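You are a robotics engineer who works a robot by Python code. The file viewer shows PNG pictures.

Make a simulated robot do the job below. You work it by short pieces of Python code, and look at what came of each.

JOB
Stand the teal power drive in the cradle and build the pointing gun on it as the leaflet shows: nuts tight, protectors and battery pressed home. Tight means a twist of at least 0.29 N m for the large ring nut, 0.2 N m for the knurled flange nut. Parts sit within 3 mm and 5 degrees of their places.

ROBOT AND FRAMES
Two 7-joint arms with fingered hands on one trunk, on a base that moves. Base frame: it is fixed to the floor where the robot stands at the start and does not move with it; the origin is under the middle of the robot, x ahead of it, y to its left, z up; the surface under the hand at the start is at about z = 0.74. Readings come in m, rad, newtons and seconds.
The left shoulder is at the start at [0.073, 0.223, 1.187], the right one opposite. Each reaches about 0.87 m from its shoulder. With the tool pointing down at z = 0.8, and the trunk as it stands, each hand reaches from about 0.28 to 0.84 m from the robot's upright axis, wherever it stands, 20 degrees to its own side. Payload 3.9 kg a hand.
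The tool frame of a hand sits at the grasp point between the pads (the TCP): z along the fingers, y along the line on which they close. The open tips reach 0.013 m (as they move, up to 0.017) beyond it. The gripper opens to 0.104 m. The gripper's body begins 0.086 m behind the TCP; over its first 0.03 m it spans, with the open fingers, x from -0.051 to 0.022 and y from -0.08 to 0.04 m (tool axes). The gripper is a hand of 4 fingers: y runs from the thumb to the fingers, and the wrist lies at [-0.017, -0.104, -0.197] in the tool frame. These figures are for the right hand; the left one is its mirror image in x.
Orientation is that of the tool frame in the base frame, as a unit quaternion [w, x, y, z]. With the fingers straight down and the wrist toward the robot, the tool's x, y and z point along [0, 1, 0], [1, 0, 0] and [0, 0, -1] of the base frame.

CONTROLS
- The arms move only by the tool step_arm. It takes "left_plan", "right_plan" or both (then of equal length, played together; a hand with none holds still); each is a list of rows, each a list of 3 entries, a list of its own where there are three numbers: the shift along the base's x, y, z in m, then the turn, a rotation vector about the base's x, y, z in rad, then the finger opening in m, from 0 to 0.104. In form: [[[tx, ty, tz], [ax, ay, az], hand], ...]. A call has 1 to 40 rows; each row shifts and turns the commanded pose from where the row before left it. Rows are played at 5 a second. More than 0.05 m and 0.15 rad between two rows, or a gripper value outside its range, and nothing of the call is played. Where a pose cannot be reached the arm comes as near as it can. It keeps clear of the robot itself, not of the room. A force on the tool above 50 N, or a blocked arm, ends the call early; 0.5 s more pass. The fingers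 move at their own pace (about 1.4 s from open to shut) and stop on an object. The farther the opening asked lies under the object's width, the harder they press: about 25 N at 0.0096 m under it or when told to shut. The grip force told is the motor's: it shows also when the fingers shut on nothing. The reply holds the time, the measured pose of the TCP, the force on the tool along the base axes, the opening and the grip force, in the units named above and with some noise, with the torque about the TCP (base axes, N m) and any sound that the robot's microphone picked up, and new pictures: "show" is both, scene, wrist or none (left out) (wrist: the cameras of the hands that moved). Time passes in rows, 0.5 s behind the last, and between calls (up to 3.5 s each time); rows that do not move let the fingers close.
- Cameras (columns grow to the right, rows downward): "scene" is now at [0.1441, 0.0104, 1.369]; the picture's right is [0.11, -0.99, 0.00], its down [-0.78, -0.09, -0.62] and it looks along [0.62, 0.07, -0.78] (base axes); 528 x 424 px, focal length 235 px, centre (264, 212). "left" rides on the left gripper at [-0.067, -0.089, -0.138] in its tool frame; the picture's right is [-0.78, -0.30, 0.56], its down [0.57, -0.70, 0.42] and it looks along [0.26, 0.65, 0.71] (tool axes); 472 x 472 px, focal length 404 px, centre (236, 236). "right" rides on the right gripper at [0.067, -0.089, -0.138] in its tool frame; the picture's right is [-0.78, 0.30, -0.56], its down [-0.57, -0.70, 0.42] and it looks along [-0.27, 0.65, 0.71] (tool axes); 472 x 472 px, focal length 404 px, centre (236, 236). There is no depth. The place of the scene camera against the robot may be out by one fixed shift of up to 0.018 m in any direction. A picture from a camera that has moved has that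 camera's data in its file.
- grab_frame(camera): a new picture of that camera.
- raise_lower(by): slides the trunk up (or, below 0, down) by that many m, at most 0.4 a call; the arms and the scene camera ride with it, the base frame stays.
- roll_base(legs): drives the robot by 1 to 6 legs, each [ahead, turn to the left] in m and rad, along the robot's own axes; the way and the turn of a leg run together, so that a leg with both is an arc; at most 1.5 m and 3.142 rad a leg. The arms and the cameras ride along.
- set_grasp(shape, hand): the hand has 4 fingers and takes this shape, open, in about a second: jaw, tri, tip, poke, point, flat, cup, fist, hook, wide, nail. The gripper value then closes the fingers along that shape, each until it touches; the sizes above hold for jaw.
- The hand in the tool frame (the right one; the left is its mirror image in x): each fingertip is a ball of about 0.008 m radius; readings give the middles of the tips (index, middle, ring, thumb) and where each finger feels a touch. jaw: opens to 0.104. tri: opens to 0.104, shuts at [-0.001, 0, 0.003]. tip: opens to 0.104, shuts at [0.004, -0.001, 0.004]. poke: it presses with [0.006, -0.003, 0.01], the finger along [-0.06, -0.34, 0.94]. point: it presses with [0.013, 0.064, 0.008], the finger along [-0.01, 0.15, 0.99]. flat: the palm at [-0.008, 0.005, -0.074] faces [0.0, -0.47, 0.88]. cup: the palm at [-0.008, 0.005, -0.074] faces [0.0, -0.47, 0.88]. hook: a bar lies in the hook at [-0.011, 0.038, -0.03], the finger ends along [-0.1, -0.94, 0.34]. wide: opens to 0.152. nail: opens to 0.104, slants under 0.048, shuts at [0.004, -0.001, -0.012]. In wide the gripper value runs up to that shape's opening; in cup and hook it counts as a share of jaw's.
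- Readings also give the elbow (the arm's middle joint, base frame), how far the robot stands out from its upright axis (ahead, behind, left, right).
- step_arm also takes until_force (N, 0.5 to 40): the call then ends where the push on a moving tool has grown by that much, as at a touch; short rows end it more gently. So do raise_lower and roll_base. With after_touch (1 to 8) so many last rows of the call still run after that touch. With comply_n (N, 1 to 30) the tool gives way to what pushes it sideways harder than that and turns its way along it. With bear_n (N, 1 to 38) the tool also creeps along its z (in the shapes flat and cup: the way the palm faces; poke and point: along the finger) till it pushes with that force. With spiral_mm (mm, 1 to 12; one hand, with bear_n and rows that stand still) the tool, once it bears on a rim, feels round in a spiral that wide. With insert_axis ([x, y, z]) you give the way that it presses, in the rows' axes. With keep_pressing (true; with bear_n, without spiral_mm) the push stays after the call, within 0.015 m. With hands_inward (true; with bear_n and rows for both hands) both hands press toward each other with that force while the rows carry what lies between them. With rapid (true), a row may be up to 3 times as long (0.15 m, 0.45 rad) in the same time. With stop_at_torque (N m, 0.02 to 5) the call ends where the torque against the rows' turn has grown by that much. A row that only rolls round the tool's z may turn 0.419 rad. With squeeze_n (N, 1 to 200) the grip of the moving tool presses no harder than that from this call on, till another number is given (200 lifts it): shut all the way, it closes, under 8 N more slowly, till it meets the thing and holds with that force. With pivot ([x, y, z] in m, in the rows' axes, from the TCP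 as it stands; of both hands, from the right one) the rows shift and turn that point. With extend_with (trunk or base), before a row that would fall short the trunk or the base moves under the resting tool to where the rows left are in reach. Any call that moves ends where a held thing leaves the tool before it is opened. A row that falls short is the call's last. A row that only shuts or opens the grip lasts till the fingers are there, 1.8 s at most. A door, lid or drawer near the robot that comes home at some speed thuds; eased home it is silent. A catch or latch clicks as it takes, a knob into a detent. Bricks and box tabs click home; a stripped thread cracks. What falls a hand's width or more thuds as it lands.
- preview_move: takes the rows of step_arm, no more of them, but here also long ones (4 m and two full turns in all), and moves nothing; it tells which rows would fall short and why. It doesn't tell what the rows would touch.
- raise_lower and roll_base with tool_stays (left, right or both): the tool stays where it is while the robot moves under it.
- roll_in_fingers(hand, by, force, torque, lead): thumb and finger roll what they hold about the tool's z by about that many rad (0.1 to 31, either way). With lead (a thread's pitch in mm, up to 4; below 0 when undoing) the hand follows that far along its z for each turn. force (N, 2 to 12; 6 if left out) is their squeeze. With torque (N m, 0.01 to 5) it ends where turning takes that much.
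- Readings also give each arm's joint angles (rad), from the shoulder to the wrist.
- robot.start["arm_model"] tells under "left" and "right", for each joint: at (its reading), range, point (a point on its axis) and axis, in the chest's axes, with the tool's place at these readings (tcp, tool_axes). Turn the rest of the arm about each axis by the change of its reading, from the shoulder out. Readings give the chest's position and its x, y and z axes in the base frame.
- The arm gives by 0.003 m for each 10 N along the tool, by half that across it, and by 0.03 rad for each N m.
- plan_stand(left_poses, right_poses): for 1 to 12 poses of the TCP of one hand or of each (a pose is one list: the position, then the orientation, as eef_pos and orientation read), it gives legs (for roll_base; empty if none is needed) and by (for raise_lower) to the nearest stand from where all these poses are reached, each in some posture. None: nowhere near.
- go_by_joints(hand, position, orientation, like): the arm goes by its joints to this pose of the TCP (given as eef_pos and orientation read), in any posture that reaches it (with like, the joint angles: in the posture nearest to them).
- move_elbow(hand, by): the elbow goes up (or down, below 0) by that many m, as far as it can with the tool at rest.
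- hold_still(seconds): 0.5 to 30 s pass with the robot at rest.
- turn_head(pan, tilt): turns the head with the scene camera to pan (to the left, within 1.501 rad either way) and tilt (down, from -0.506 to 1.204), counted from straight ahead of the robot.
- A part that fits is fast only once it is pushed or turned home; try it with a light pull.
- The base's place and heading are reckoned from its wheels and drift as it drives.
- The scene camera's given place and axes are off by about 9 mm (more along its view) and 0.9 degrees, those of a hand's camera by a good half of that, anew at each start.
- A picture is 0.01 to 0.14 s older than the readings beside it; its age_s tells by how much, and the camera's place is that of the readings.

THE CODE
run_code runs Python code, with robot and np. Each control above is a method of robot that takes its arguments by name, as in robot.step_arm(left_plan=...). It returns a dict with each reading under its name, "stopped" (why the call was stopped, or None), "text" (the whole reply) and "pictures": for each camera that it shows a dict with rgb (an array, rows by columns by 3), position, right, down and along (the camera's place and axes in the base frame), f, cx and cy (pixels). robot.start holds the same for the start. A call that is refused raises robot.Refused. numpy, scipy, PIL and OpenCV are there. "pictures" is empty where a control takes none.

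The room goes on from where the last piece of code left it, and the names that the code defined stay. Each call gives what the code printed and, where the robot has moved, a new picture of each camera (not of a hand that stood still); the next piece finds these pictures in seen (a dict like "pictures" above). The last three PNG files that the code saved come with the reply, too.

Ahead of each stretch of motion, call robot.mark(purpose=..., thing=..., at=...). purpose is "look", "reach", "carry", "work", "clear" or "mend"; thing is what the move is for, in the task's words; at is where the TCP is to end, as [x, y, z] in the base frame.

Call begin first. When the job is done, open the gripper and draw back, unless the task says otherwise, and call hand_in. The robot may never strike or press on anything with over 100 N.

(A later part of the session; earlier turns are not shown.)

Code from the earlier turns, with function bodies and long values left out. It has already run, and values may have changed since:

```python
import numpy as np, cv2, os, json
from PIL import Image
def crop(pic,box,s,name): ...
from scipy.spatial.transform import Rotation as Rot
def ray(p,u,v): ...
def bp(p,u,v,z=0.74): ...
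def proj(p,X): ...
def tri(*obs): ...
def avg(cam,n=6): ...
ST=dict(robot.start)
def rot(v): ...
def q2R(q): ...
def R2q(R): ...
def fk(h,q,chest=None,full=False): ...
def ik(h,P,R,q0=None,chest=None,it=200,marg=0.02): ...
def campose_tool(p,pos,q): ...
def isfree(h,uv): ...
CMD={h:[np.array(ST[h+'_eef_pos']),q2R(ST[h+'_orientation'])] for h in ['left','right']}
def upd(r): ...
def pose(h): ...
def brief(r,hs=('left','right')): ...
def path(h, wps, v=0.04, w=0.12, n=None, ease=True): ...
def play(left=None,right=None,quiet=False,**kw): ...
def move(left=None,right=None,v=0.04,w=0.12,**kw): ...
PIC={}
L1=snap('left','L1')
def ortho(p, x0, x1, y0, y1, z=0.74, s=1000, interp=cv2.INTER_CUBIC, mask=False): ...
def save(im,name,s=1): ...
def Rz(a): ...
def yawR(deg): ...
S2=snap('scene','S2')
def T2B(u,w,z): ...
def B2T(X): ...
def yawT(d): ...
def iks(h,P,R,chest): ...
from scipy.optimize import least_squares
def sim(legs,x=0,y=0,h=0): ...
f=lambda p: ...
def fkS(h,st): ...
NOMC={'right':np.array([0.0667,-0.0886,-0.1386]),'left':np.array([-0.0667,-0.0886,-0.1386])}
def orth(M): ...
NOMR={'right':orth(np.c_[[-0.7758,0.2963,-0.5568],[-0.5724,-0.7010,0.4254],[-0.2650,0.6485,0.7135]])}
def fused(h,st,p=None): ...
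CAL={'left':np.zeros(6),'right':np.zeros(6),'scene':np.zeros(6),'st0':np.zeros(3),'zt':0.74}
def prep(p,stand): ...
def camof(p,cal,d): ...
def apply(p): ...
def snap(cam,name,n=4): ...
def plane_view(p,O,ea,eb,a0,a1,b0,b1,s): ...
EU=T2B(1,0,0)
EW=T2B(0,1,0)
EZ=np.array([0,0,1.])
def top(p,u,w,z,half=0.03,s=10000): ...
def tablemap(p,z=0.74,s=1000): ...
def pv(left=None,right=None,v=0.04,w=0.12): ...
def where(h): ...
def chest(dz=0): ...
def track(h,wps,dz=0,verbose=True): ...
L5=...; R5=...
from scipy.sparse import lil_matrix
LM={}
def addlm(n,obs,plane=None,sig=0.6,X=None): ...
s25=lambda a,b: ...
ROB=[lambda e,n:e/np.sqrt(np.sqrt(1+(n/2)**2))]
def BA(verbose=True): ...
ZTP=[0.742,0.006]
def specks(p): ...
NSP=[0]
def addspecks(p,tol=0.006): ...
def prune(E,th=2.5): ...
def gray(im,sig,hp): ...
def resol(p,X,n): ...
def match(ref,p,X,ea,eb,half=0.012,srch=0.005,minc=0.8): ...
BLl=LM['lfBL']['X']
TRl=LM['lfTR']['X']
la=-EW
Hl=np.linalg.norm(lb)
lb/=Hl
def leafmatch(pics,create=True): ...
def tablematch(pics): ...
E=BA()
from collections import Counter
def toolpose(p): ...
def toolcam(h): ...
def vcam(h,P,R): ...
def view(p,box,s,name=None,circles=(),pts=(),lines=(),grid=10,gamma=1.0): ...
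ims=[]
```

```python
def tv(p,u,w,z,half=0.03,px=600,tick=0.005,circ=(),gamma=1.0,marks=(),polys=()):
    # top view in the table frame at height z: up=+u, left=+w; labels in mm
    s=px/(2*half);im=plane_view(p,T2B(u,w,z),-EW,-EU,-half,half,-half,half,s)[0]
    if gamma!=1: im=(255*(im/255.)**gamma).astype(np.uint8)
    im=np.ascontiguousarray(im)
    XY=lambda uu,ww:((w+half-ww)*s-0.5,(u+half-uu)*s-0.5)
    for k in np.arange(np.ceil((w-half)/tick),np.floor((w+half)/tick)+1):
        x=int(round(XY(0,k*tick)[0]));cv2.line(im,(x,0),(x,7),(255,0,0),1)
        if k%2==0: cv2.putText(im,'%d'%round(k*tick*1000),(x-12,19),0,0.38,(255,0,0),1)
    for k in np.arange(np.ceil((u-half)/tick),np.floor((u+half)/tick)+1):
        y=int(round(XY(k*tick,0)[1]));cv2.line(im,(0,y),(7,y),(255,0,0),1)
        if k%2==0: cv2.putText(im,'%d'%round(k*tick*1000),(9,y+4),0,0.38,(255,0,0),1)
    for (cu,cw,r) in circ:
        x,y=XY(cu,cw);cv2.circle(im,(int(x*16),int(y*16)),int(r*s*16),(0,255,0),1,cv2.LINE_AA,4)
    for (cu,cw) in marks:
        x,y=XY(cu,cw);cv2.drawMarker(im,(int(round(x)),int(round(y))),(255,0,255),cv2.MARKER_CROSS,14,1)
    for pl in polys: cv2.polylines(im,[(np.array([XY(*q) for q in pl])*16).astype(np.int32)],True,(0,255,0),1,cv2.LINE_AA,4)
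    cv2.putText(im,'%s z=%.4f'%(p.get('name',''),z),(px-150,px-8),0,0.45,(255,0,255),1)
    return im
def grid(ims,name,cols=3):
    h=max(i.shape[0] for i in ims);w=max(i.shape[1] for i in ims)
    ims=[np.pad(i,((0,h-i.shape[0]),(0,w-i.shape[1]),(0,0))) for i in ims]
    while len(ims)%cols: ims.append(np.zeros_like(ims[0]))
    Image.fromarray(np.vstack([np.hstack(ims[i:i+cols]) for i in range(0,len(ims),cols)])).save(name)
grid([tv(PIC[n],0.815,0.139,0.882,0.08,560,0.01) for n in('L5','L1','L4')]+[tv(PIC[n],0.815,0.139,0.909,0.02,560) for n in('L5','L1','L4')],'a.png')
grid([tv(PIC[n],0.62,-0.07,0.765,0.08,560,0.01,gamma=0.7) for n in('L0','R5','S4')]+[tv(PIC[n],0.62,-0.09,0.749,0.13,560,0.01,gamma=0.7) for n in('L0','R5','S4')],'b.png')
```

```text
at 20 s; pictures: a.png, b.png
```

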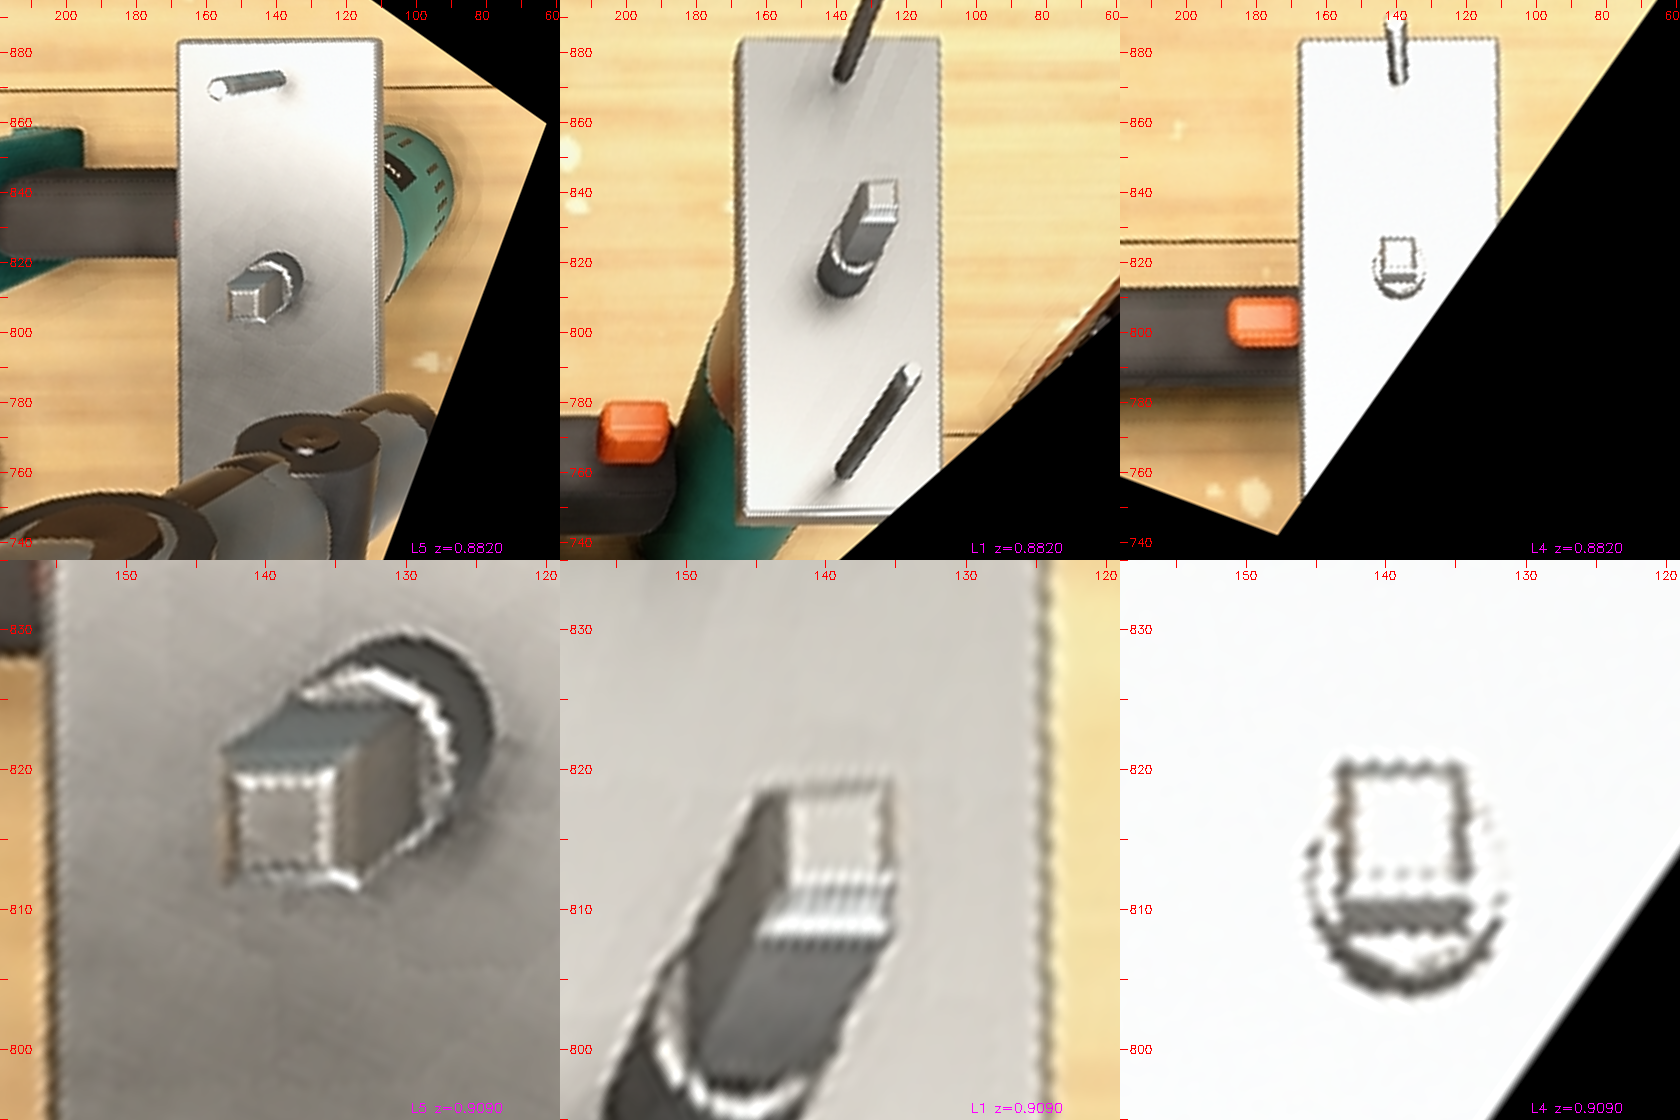

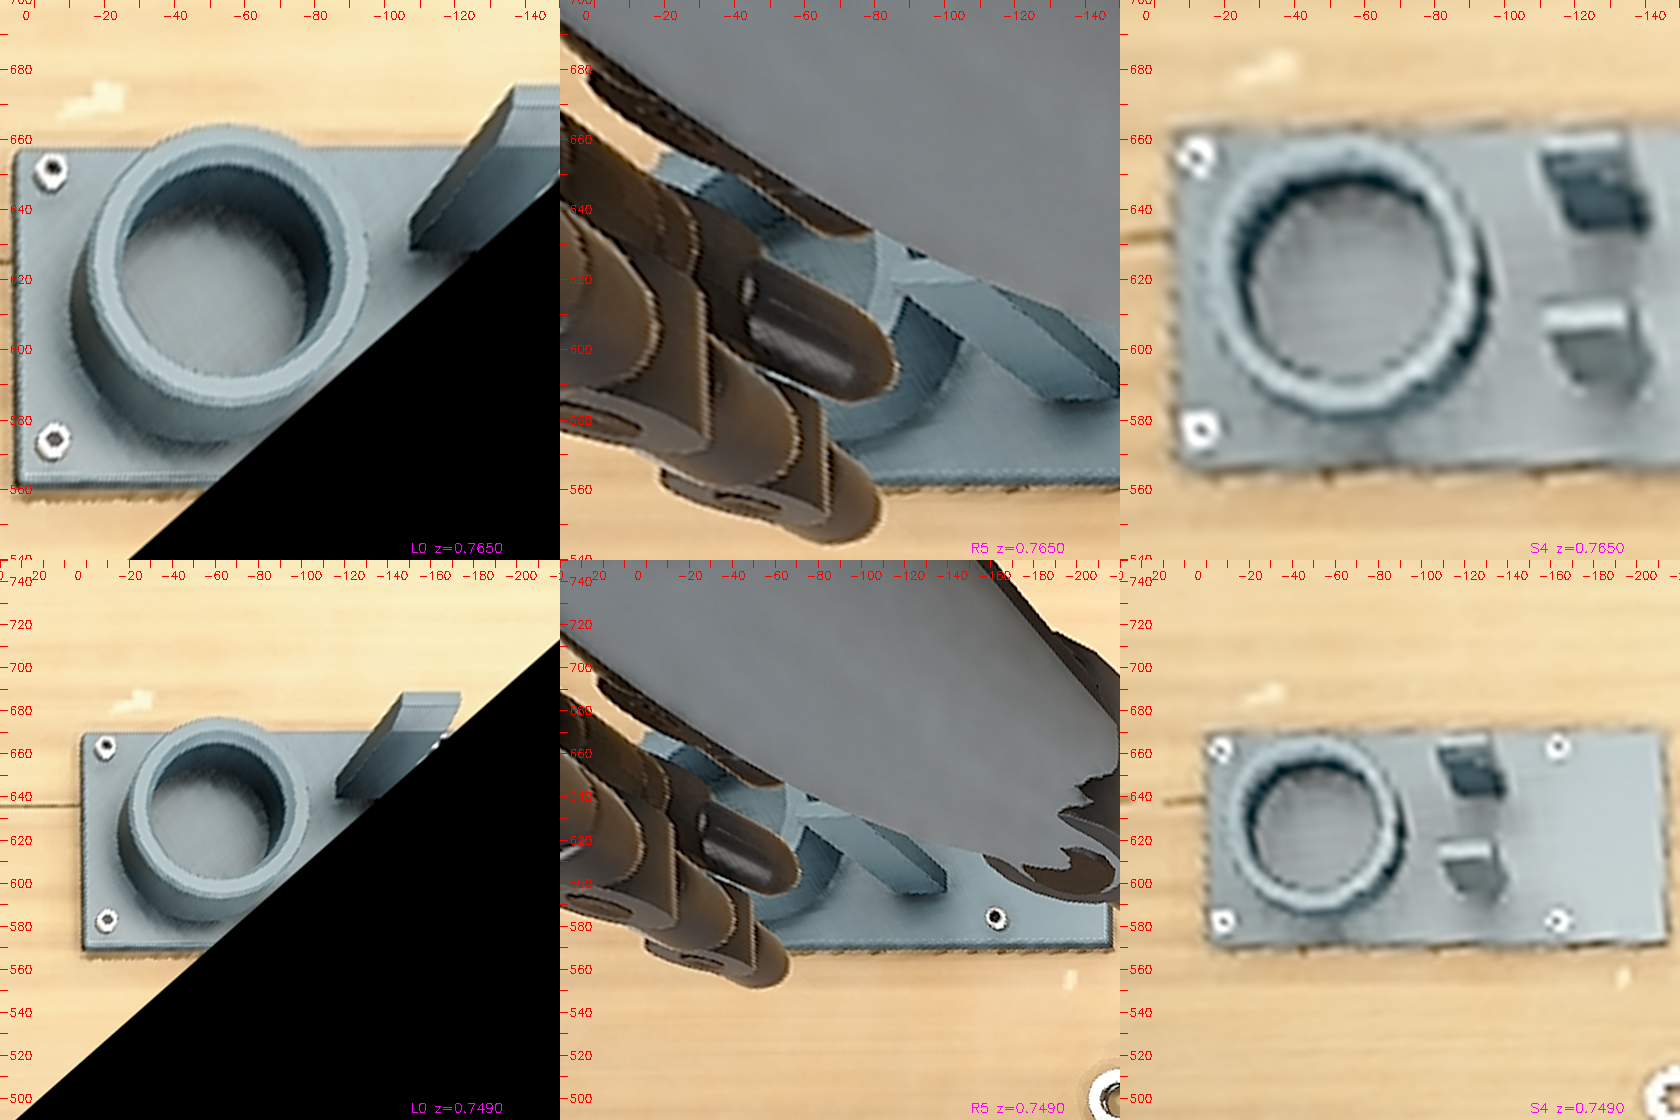

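```python
def tips(h):
    P,R=pose(h);return np.array([B2T(P+R@np.array(x)) for x in ST[h+'_fingertips']])
def grip(h,o,n=1,**kw): return play(**{h:[[[0,0,0],[0,0,0],o]]*n},**kw)
robot.mark(purpose='reach',thing='power drive',at=T2B(0.8158,0.139,0.876).tolist())
r=move(left=[(T2B(0.8158,0.139,0.93),yawT(90),0.085),(T2B(0.8158,0.139,0.8755),yawT(90),0.078)],v=0.03)
L6=snap('left','L6');where('left');print(tips('left').round(4))
r=grip('left',0.04);print(r['text']);print(tips('left').round(4))
L7=snap('left','L7')
grid([view(L6,(100,150,472,472),2.2,grid=50),view(L7,(100,150,472,472),2.2,grid=50)],'a.png',2)
```

```text
left meas-cmd mm [-1.3 -3.2  0.2] rad [ 0.002  0.    -0.003]
t 22.1 stopped: None
  left P [0.7587, 0.3242, 0.8757] F [0.2, -0.6, 0.2] T [-0.02, 0.03, 0.0] open 0.0791 grip 0.1 q [0.54, 0.17, -0.02, 0.93, -0.45, -1.5, 1.69]
   left joints allow a turn about the tool's z of : [2.793, -0.524]
left T [0.8137 0.1362 0.8757] yaw 89.8 z-axis [ 0.     0.002 -1.   ]
[[0.8252 0.181  0.8716]
 [0.8038 0.1834 0.8719]
 [0.7802 0.1833 0.8759]
 [0.8137 0.0916 0.8724]]
left meas-cmd mm [-1.2 -1.9 -1.8] rad [-0.002 -0.    -0.003]
t 23.5 stopped: None
  left P [0.7588, 0.3255, 0.8737] F [-0.6, 1.9, 0.0] T [-0.04, 0.03, 0.01] open 0.0475 grip 23.6 q [0.54, 0.17, -0.02, 0.92, -0.45, -1.5, 1.69]
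   left_mean force : [-0.05, 1.29, -0.2]
   left_touch : [[-0.0091, 0.0287, 0.0003], [0.0108, 0.0285, -0.0001], [0.032, 0.029, -0.0006], [-0.0001, -0.0295, 0.0002]]
   right_mean force : [0.01, -0.14, -0.22]
   left joints allow a turn about the tool's z of : [2.793, -0.524]
clock: 23.5
left_eef_pos: [0.7588, 0.3255, 0.8737]
left_orientation: [0.0, -0.117, 0.993, -0.001]
left_contact_force: [-0.6, 1.9, 0.0]
left_mean force: [-0.05, 1.29, -0.2]
left_wrist_torque: [-0.04, 0.03, 0.01]
left_opening: 0.0475
left_gripper_force: 23.6
left_shape: jaw
left_fingertips: [[-0.0097, 0.0334, 0.0046], [0.0105, 0.0328, 0.0038], [0.0333, 0.0341, -0.0002], [-0.0008, -0.0325, 0.0032]]
left_touch: [[-0.0091, 0.0287, 0.0003], [0.0108, 0.0285, -0.0001], [0.032, 0.029, -0.0006], [-0.0001, -0.0295, 0.0002]]
left_joint angles: [0.536, 0.168, -0.016, 0.925, -0.452, -1.503, 1.693]
left_elbow: [0.4412, 0.1071, 1.1077]
right_eef_pos: [0.556, -0.1116, 0.8795]
right_orientation: [0.0, -0.074, 0.997, -0.001]
right_contact_force: [0.4, -0.2, 0.4]
right_mean force: [0.01, -0.14, -0.22]
right_wrist_torque: [-0.03, 0.01, 0.0]
right_opening: 0.1036
right_gripper_force: 0.1
right_shape: jaw
right_fingertips: [[0.0119, 0.0584, 0.0028], [-0.0104, 0.0601, 0.0039], [-0.0351, 0.0604, -0.0001], [-0.0002, -0.0604, 0.0006]]
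right_joint angles: [-0.185, 0.309, -0.773, 2.136, 0.511, -1.29, -0.714]
right_elbow: [0.359, -0.4763, 1.058]
left joints allow a turn about the tool's z of: [2.793, -0.524]
trunk travel left (down, up): [-0.79, 0.15]
robot x, y, heading: [0.2568, -0.2024, 0.239]
stands out: [0.696, 0.235, 0.462, 0.361]
chest position: [0.2563, -0.1984, 1.3372]
chest axes: [[0.9722, 0.2342, -0.0006], [-0.2342, 0.9722, -0.0006], [0.0005, 0.0008, 1.0]]
head pan, tilt: [0.11, 0.902]
[[0.824  0.1708 0.869 ]
 [0.8038 0.1703 0.8698]
 [0.781  0.1716 0.8738]
 [0.8148 0.1049 0.8706]]
at 24 s; pictures: scene, left, a.png
```

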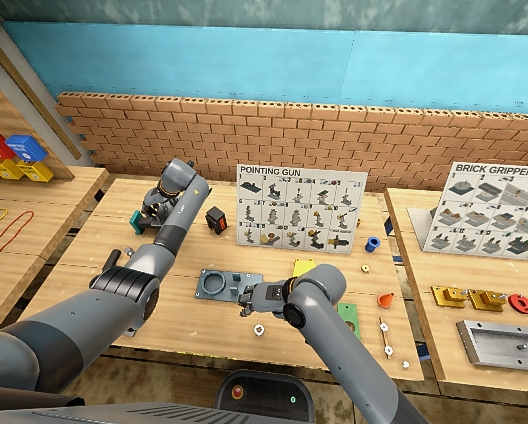

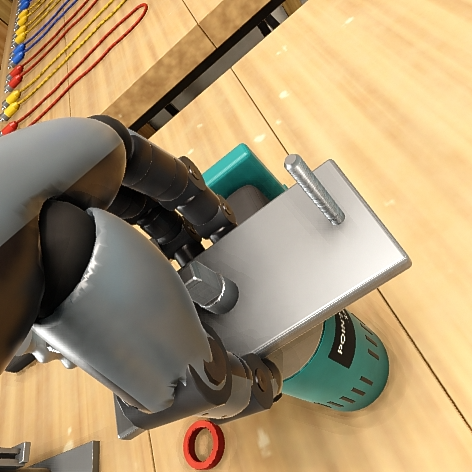

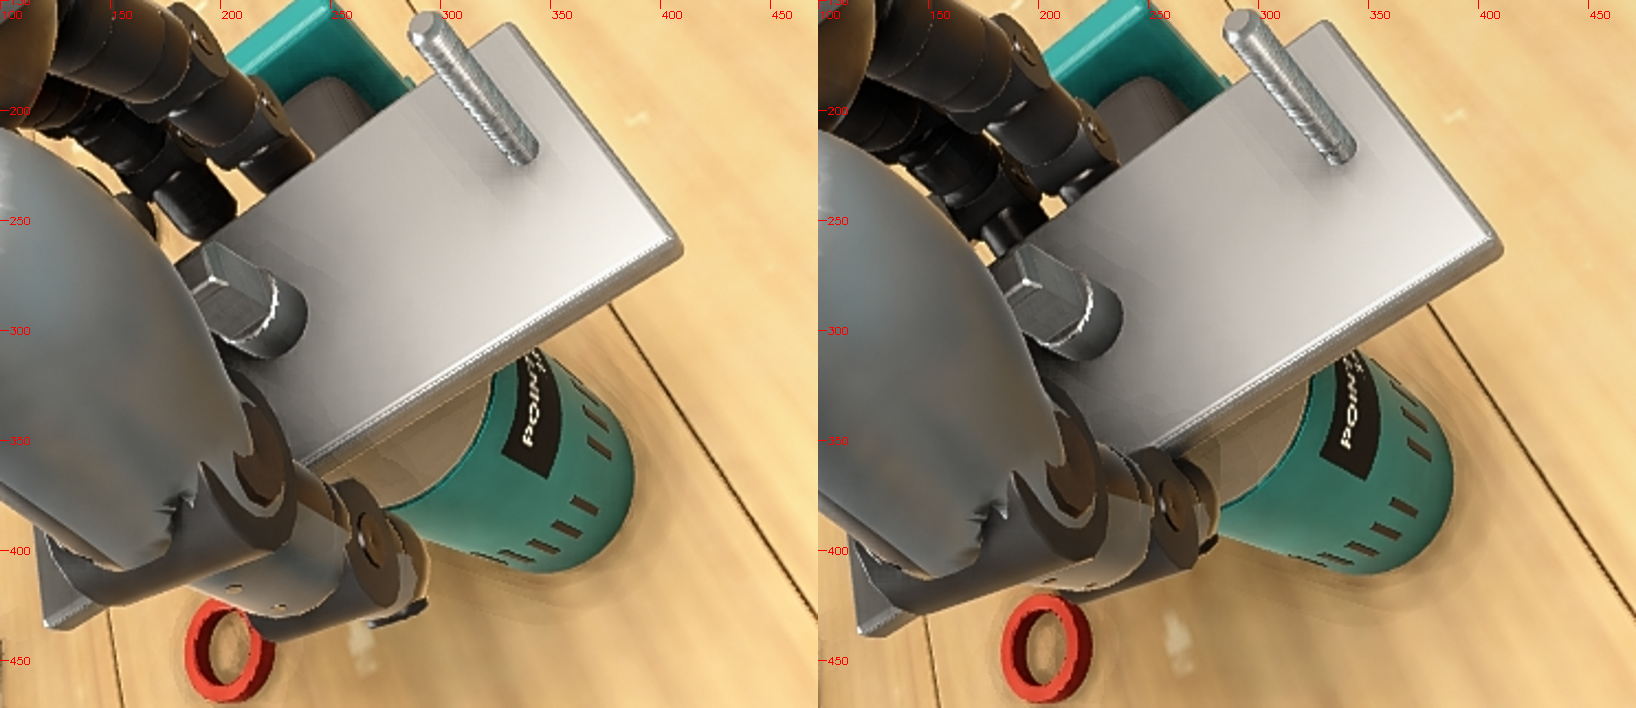

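```python
def anchor(h,p=None,g=0.6):
    P,R=toolpose(p) if p is not None else fused(h,ST)
    CMD[h]=[CMD[h][0]+g*(P-CMD[h][0]),rot(g*Rot.from_matrix(R@CMD[h][1].T).as_rotvec())@CMD[h][1]]
    print(h,'cmd T',B2T(CMD[h][0]).round(4),'est T',B2T(P).round(4))
anchor('left',L7)
P=B2T(CMD['left'][0])
robot.mark(purpose='carry',thing='power drive',at=T2B(0.621,-0.054,0.884).tolist())
r=move(left=[(T2B(P[0],P[1],P[2]+0.035),None)],v=0.012)
L8=snap('left','L8')
grid([view(L7,(100,110,472,472),2.2,grid=50),view(L8,(100,110,472,472),2.2,grid=50)],'a.png',2)
```

```text
left cmd T [0.8149 0.138  0.8747] est T [0.8143 0.1374 0.8742]
left meas-cmd mm [-0.7  0.5  2.6] rad [-0.006  0.002  0.001]
t 25.6 stopped: None
  left P [0.7587, 0.3268, 0.9123] F [-0.9, -0.8, -13.4] T [-0.33, -0.12, -0.02] open 0.0481 grip 21.6 q [0.52, 0.21, -0.05, 1.06, -0.39, -1.61, 1.65]
   left_touch : [[-0.0097, 0.0275, 0.0023], [0.0104, 0.0282, 0.0038], [0.0315, 0.0282, -0.0002], [0.0002, -0.03, 0.0006]]
   left joints allow a turn about the tool's z of : [2.967, -0.698]
at 26 s; pictures: scene, left, a.png
```

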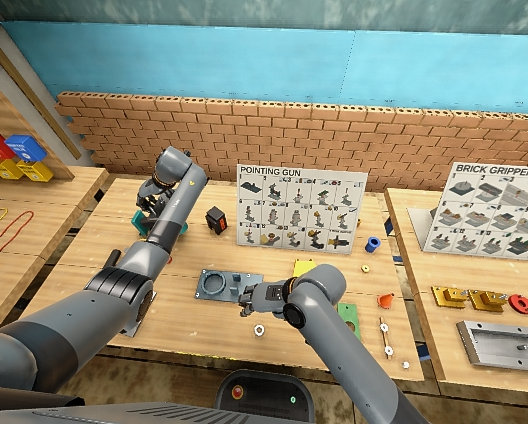

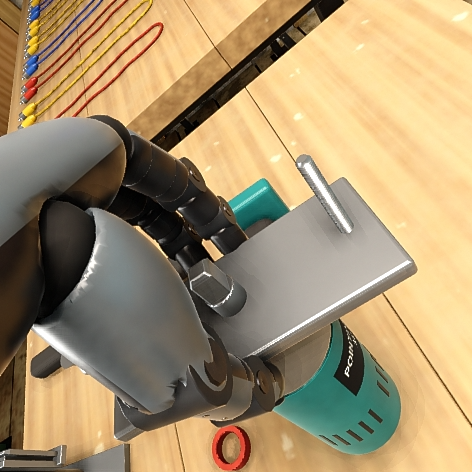

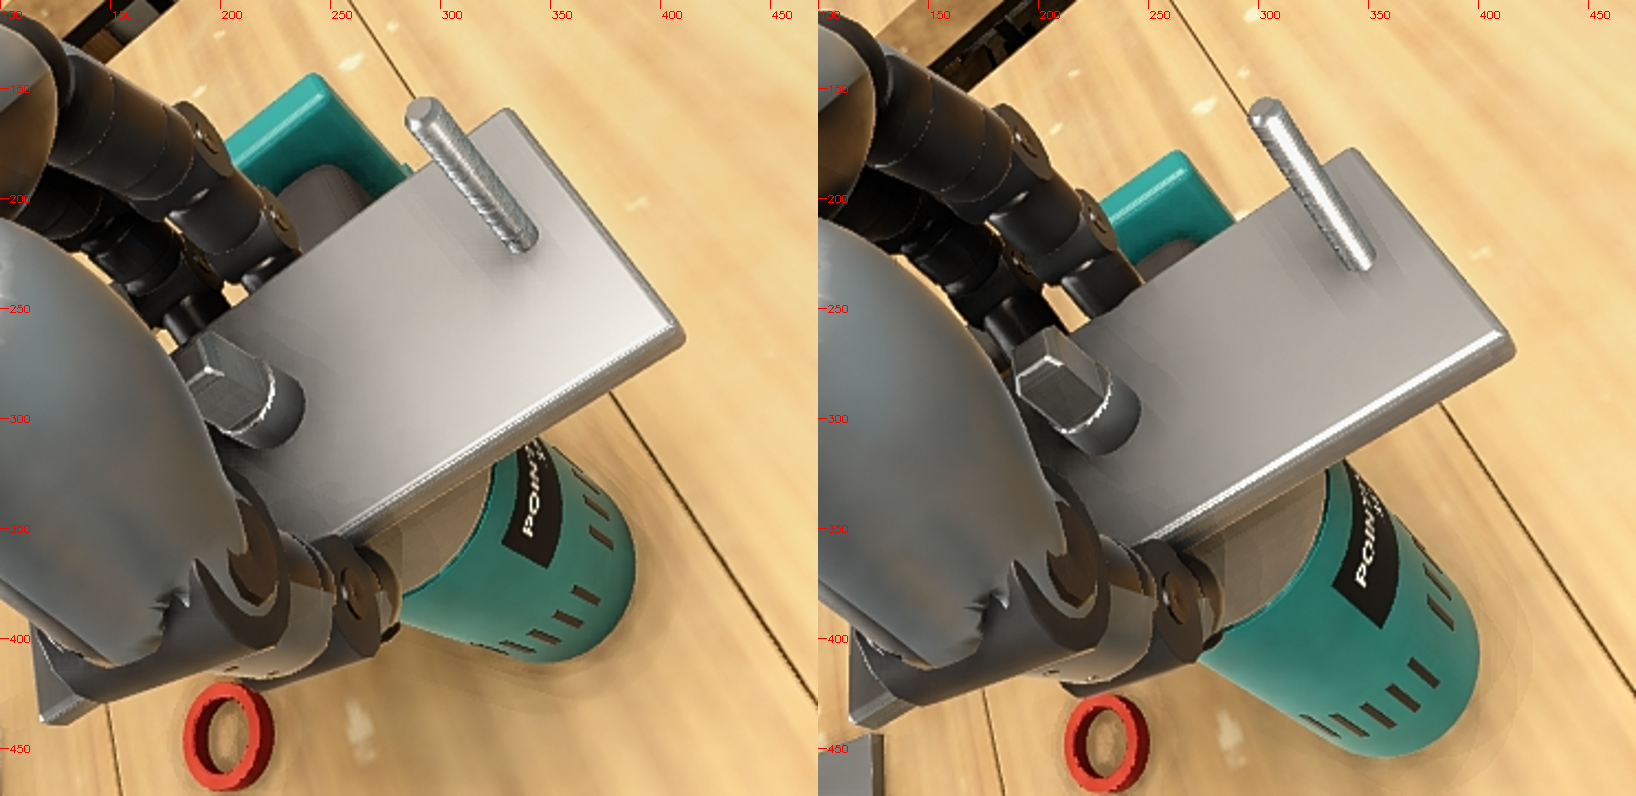

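```python
def pnp(cam,Xo,uv,R0,t0,sig=None):
    def f(x):
        return (proj(cam,(rot(x[3:])@R0@np.array(Xo).T).T+t0+x[:3])-np.array(uv)).ravel()
    s=least_squares(f,np.zeros(6));return rot(s.x[3:])@R0,t0+s.x[:3],s.fun.reshape(-1,2).round(1)
g=lambda x,y,o=0:(100+(x-o)/2.2,110+y/2.2)
p7=dict(stud=g(421,109),cL=g(506,108),cR=g(675,322),sp=g(208,369),foot=g(313,73))
p8=dict(stud=g(1265,105,818),cL=g(1351,148,818),cR=g(1503,333,818),sp=g(1050,362,818),foot=g(1176,150,818))
zs=dict(stud=0.923,cL=0.882,cR=0.882,sp=0.909)
Xo={k:bp(L7,*p7[k],z=zs[k]) for k in zs}
Xo['foot']=tri((L7,*p7['foot']),(L5,771/2.5,571/2.5))[0]
for k in Xo: print(k,B2T(Xo[k]).round(4))
O=T2B(0.8158,0.139,0.882)
Rr,t,e=pnp(L8,[Xo[k]-O for k in Xo],[p8[k] for k in Xo],np.eye(3),O+[0,0,0.033]);print(B2T(t).round(4),np.degrees(B2T(Rot.from_matrix(Rr).as_rotvec())).round(1),e)
for n,x in dict(footbot=(0.8158,0.305,0.741),bodybot=(0.8158,0.139,0.741),edge=(0.8158,0.1675,0.882),edge2=(0.8158,0.1105,0.882)).items(): print(n,B2T(Rr@(T2B(*x)-O)+t).round(4))
print(tips('left').round(4))
view(S2,(135,125,215,195),14,'a.png');view(L1,(260,60,472,350),4.5,'b.png',grid=20)
```

```text
stud [0.8732 0.1382 0.923 ]
cL [0.8838 0.167  0.882 ]
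cR [0.8847 0.111  0.882 ]
sp [0.8208 0.1337 0.909 ]
foot [0.8418 0.2897 0.8212]
[0.8164 0.1389 0.9146] [-9.4  3.   0.6] [[-0.7  1.8]
 [ 0.2 -0. ]
 [ 1.3 -0.6]
 [-0.6 -1.5]
 [-0.3  0.1]]
footbot [0.8068 0.2795 0.7486]
bodybot [0.8093 0.1157 0.7757]
edge [0.816 0.167 0.91 ]
edge2 [0.8169 0.1107 0.9193]
[[0.8241 0.1721 0.9075]
 [0.8039 0.1715 0.9083]
 [0.7819 0.1729 0.9115]
 [0.8138 0.1036 0.9095]]
at 26 s; pictures: a.png, b.png
```

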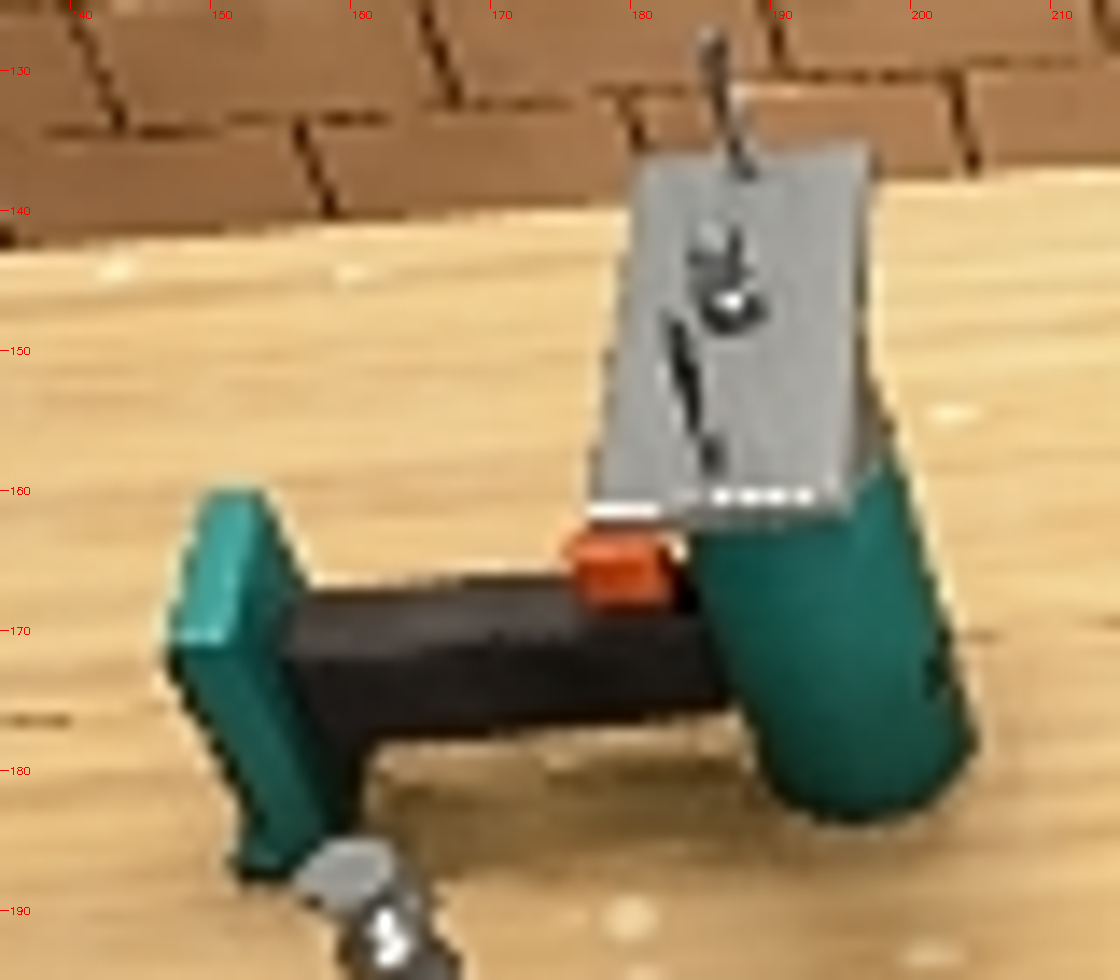

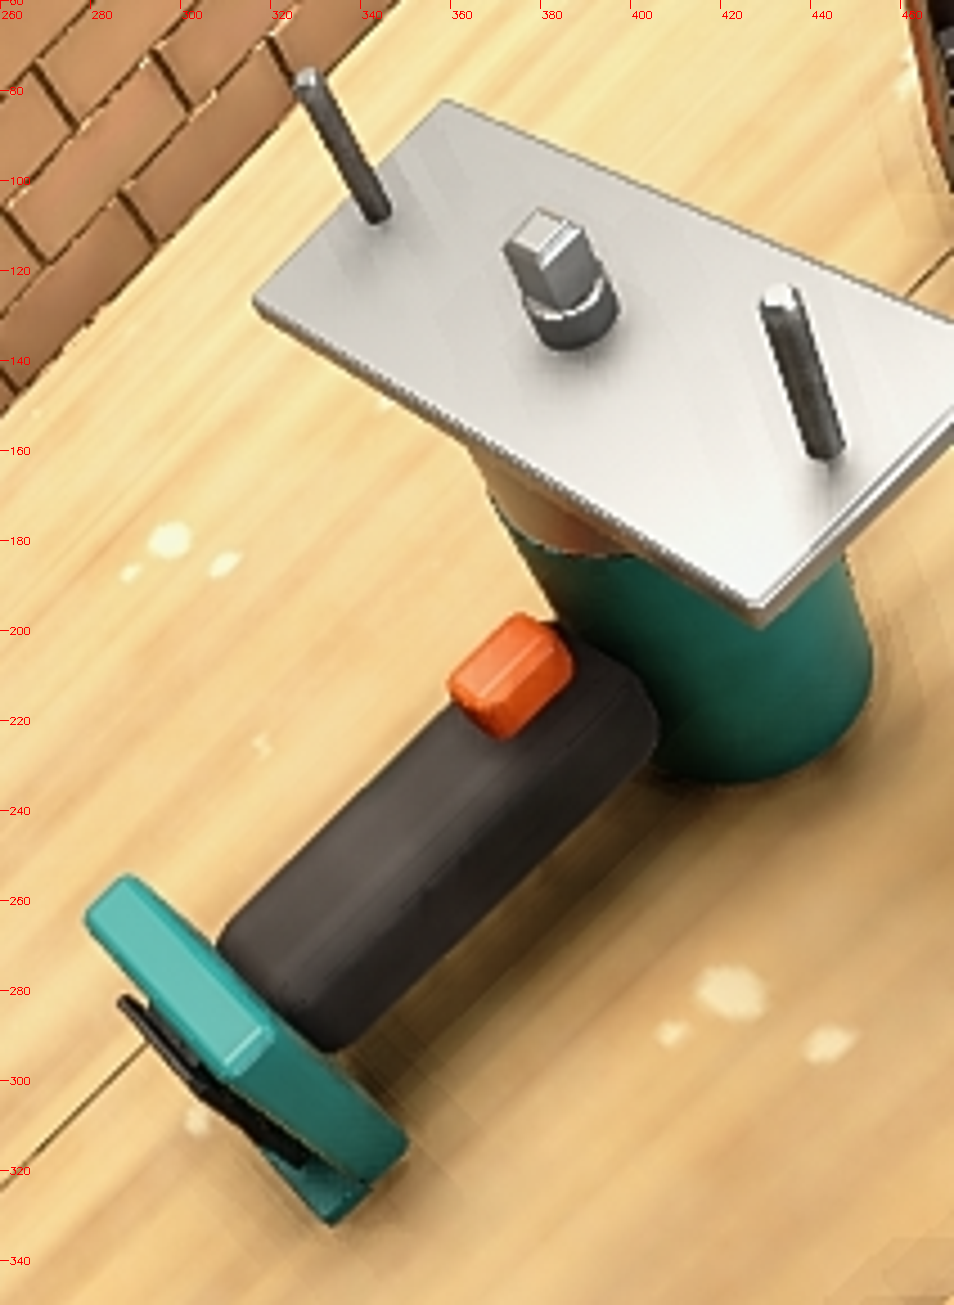

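```python
L8b=snap('left','L8b');print('change since L8',np.abs(L8b['rgb'].astype(int)-L8['rgb']).mean())
tc=toolcam('left')
def onx(cam,u,v,x):
    o,d=ray(cam,u,v);return (o+d*(x-o[0])/d[0]).round(4)
grid([view(L7,(130,130,300,440),3.5,grid=10,gamma=0.6),view(L5,(130,130,330,472),3.5,grid=10,gamma=0.6)],'a.png',2)
for n,(u,v),x in [('PIP',(191.8,171.8),-0.020),('DIP',(228,208),-0.018),('tMCP',(217,365),-0.013),('tIP',(262,388),-0.009)]: print(n,onx(tc,u,v,x))
for n,(u,v),x in [('PIP',(194,171),-0.021),('DIP',(218,187),-0.019),('tMCP',(222,362),-0.013),('tIP',(276,415),-0.009)]: print('open',n,onx(tc,u,v,x))
# neck and body overlay
def circ3(u,w,z,r,n=72):
    a=np.linspace(0,2*np.pi,n+1);return np.array([T2B(u+r*np.cos(t),w+r*np.sin(t),z) for t in a])
Ls=lambda p:[proj(p,circ3(0.8158,0.139,z,r)) for z,r in((0.741,0.0285),(0.835,0.0285),(0.876,0.025))]
grid([view(L1,(340,100,472,260),5,lines=Ls(L1),gamma=0.7),view(L6,(240,280,410,440),5,lines=Ls(L6),gamma=0.7)],'b.png',2)
```

```text
change since L8 2.9015563655079957
PIP [-0.02    0.0452 -0.0357]
DIP [-0.018   0.0454 -0.0054]
tMCP [-0.013  -0.0442 -0.0473]
tIP [-0.009  -0.0437 -0.0165]
open PIP [-0.021   0.0449 -0.0355]
open DIP [-0.019   0.0568 -0.01  ]
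open tMCP [-0.013  -0.0427 -0.0442]
open tIP [-0.009  -0.0522 -0.0132]
at 26 s; pictures: a.png, b.png
```

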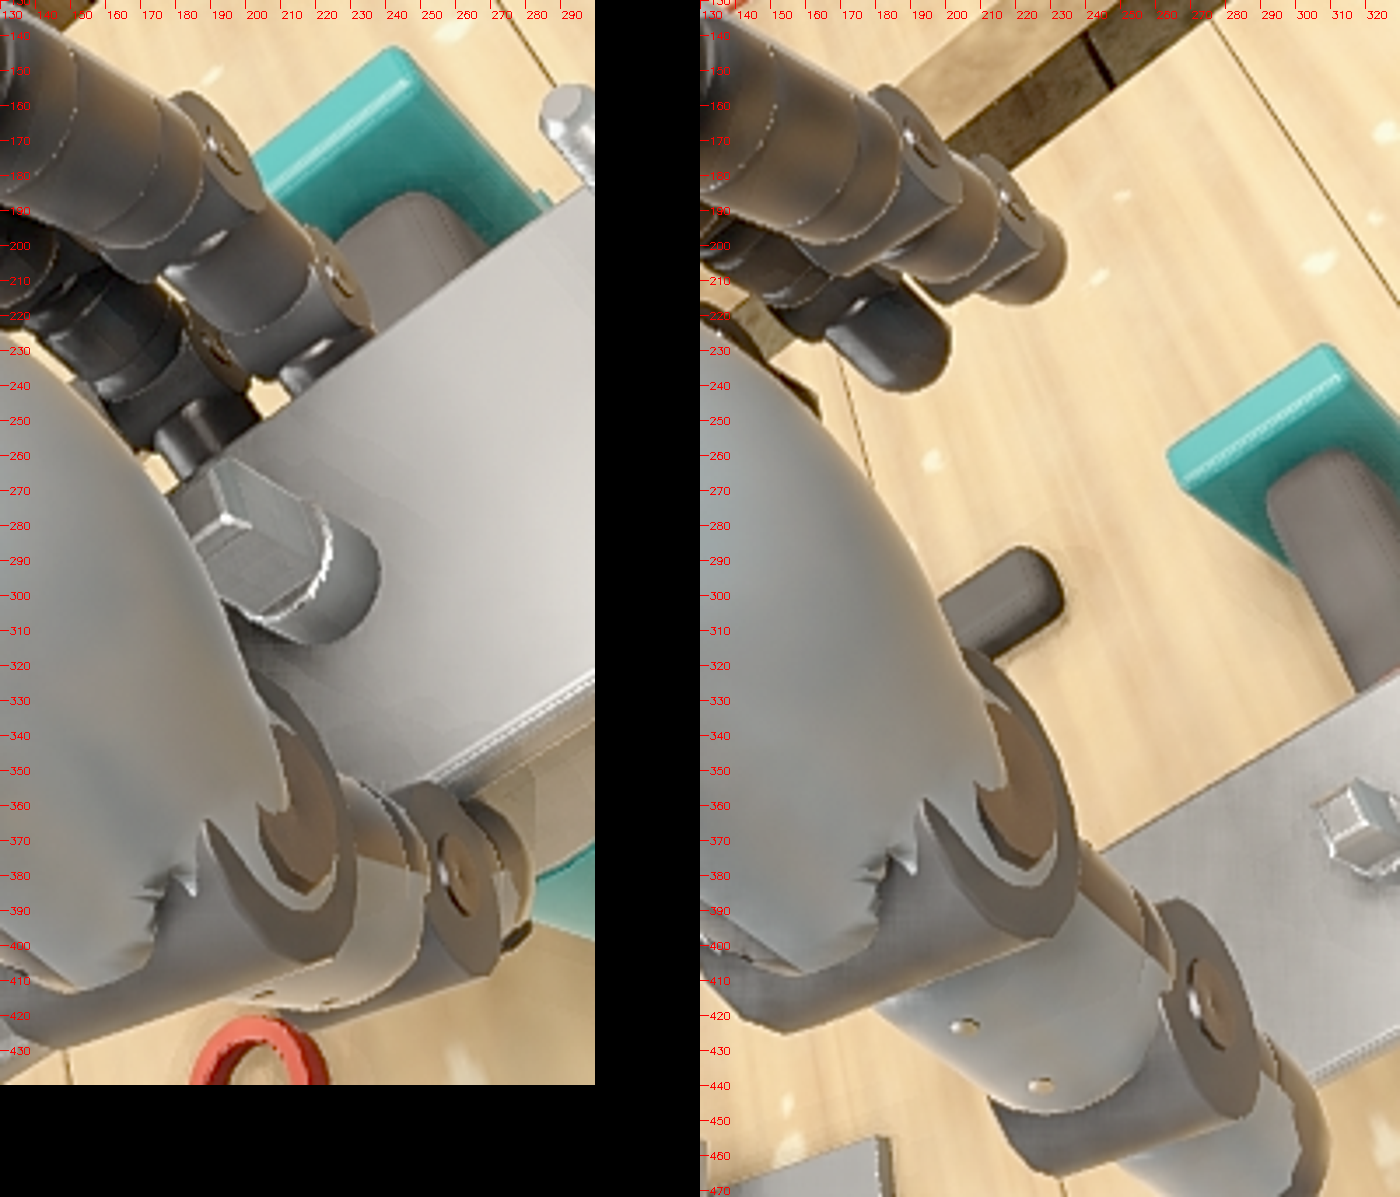

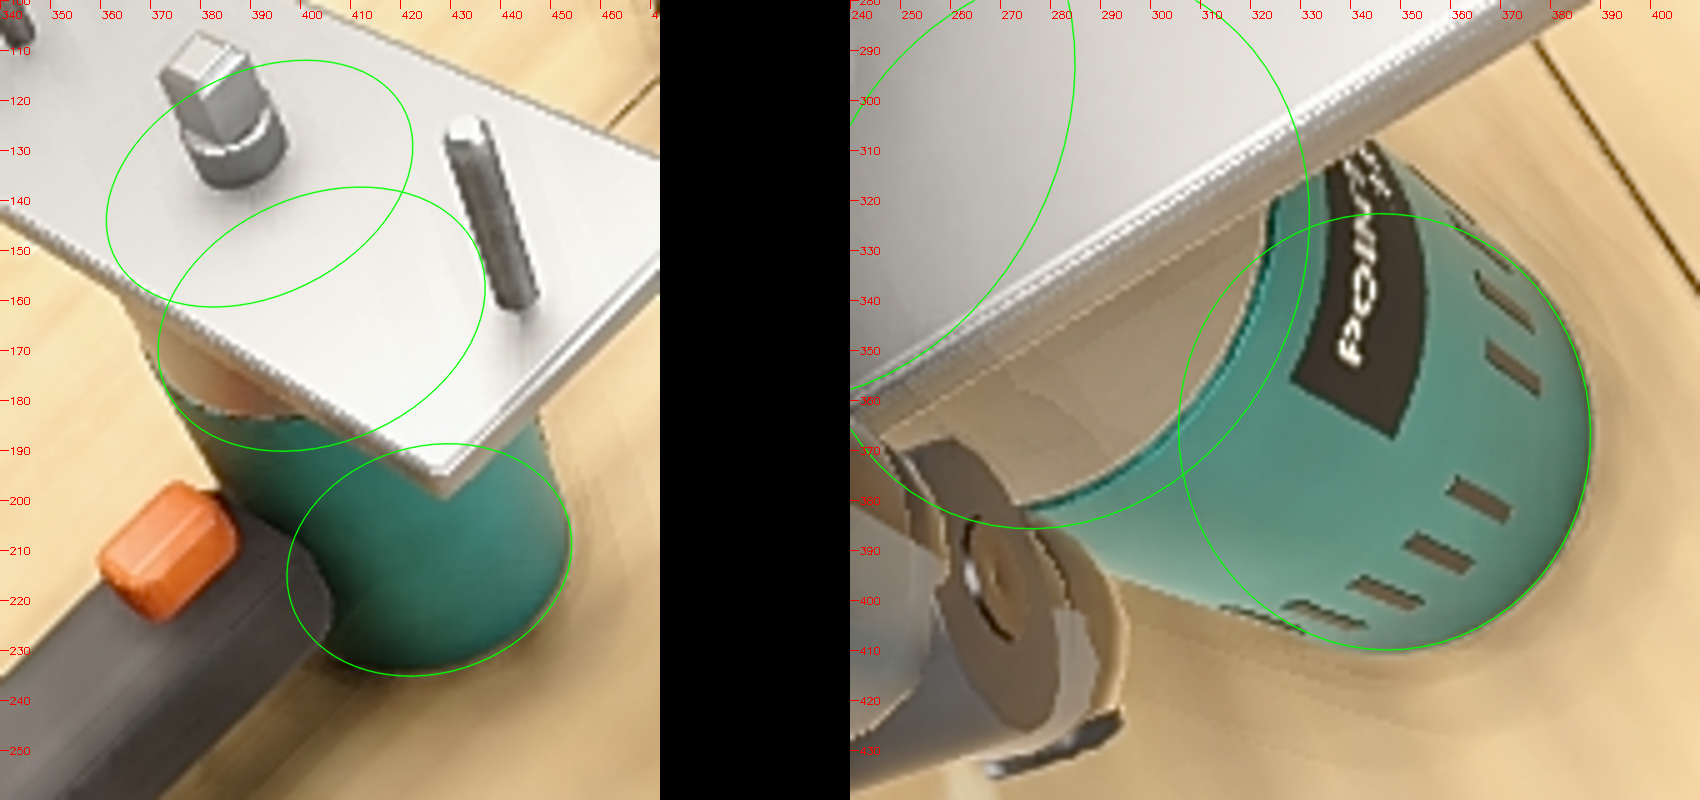

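```python
anchor('left',L8)
robot.mark(purpose='mend',thing='power drive',at=T2B(0.812,0.122,0.877).tolist())
r=move(left=[(T2B(0.814,0.138,0.902),None),(T2B(0.812,0.122,0.877),None)],v=0.01)
r=grip('left',0.098)
L9=snap('left','L9')
grid([tv(L9,0.815,0.125,0.882,0.08,700,0.01),tv(L9,0.815,0.125,0.741,0.08,700,0.01)],'a.png',2)
```

```text
left cmd T [0.8146 0.1382 0.9111] est T [0.8144 0.1384 0.9121]
left meas-cmd mm [-0.8 -0.2  4.9] rad [0.021 0.002 0.001]
t 27.1 stopped: None
  left P [0.7595, 0.3098, 0.8819] F [0.3, 1.1, -0.7] T [0.34, 0.07, -0.03] open 0.0477 grip 20.1 q [0.52, 0.22, -0.15, 0.98, -0.36, -1.57, 1.76]
   left_touch : [[-0.0099, 0.0287, 0.0042], [0.0107, 0.0269, 0.0045], [0.0316, 0.0267, 0.0001], [0.0002, -0.0315, 0.0033]]
   left joints allow a turn about the tool's z of : [2.967, -0.524]
left meas-cmd mm [-0.2  1.5  2.6] rad [ 0.002 -0.006 -0.001]
t 30.2 stopped: None
  left P [0.7601, 0.3115, 0.8796] F [-0.7, -0.7, 1.1] T [-0.02, -0.02, 0.04] open 0.0944 grip 0.1 q [0.52, 0.22, -0.14, 0.98, -0.34, -1.56, 1.75]
   left_mean force : [-0.15, 0.09, -0.51]
   right_mean force : [0.04, -0.06, 0.01]
   left joints allow a turn about the tool's z of : [2.967, -0.524]
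at 30 s; pictures: scene, left, a.png
```

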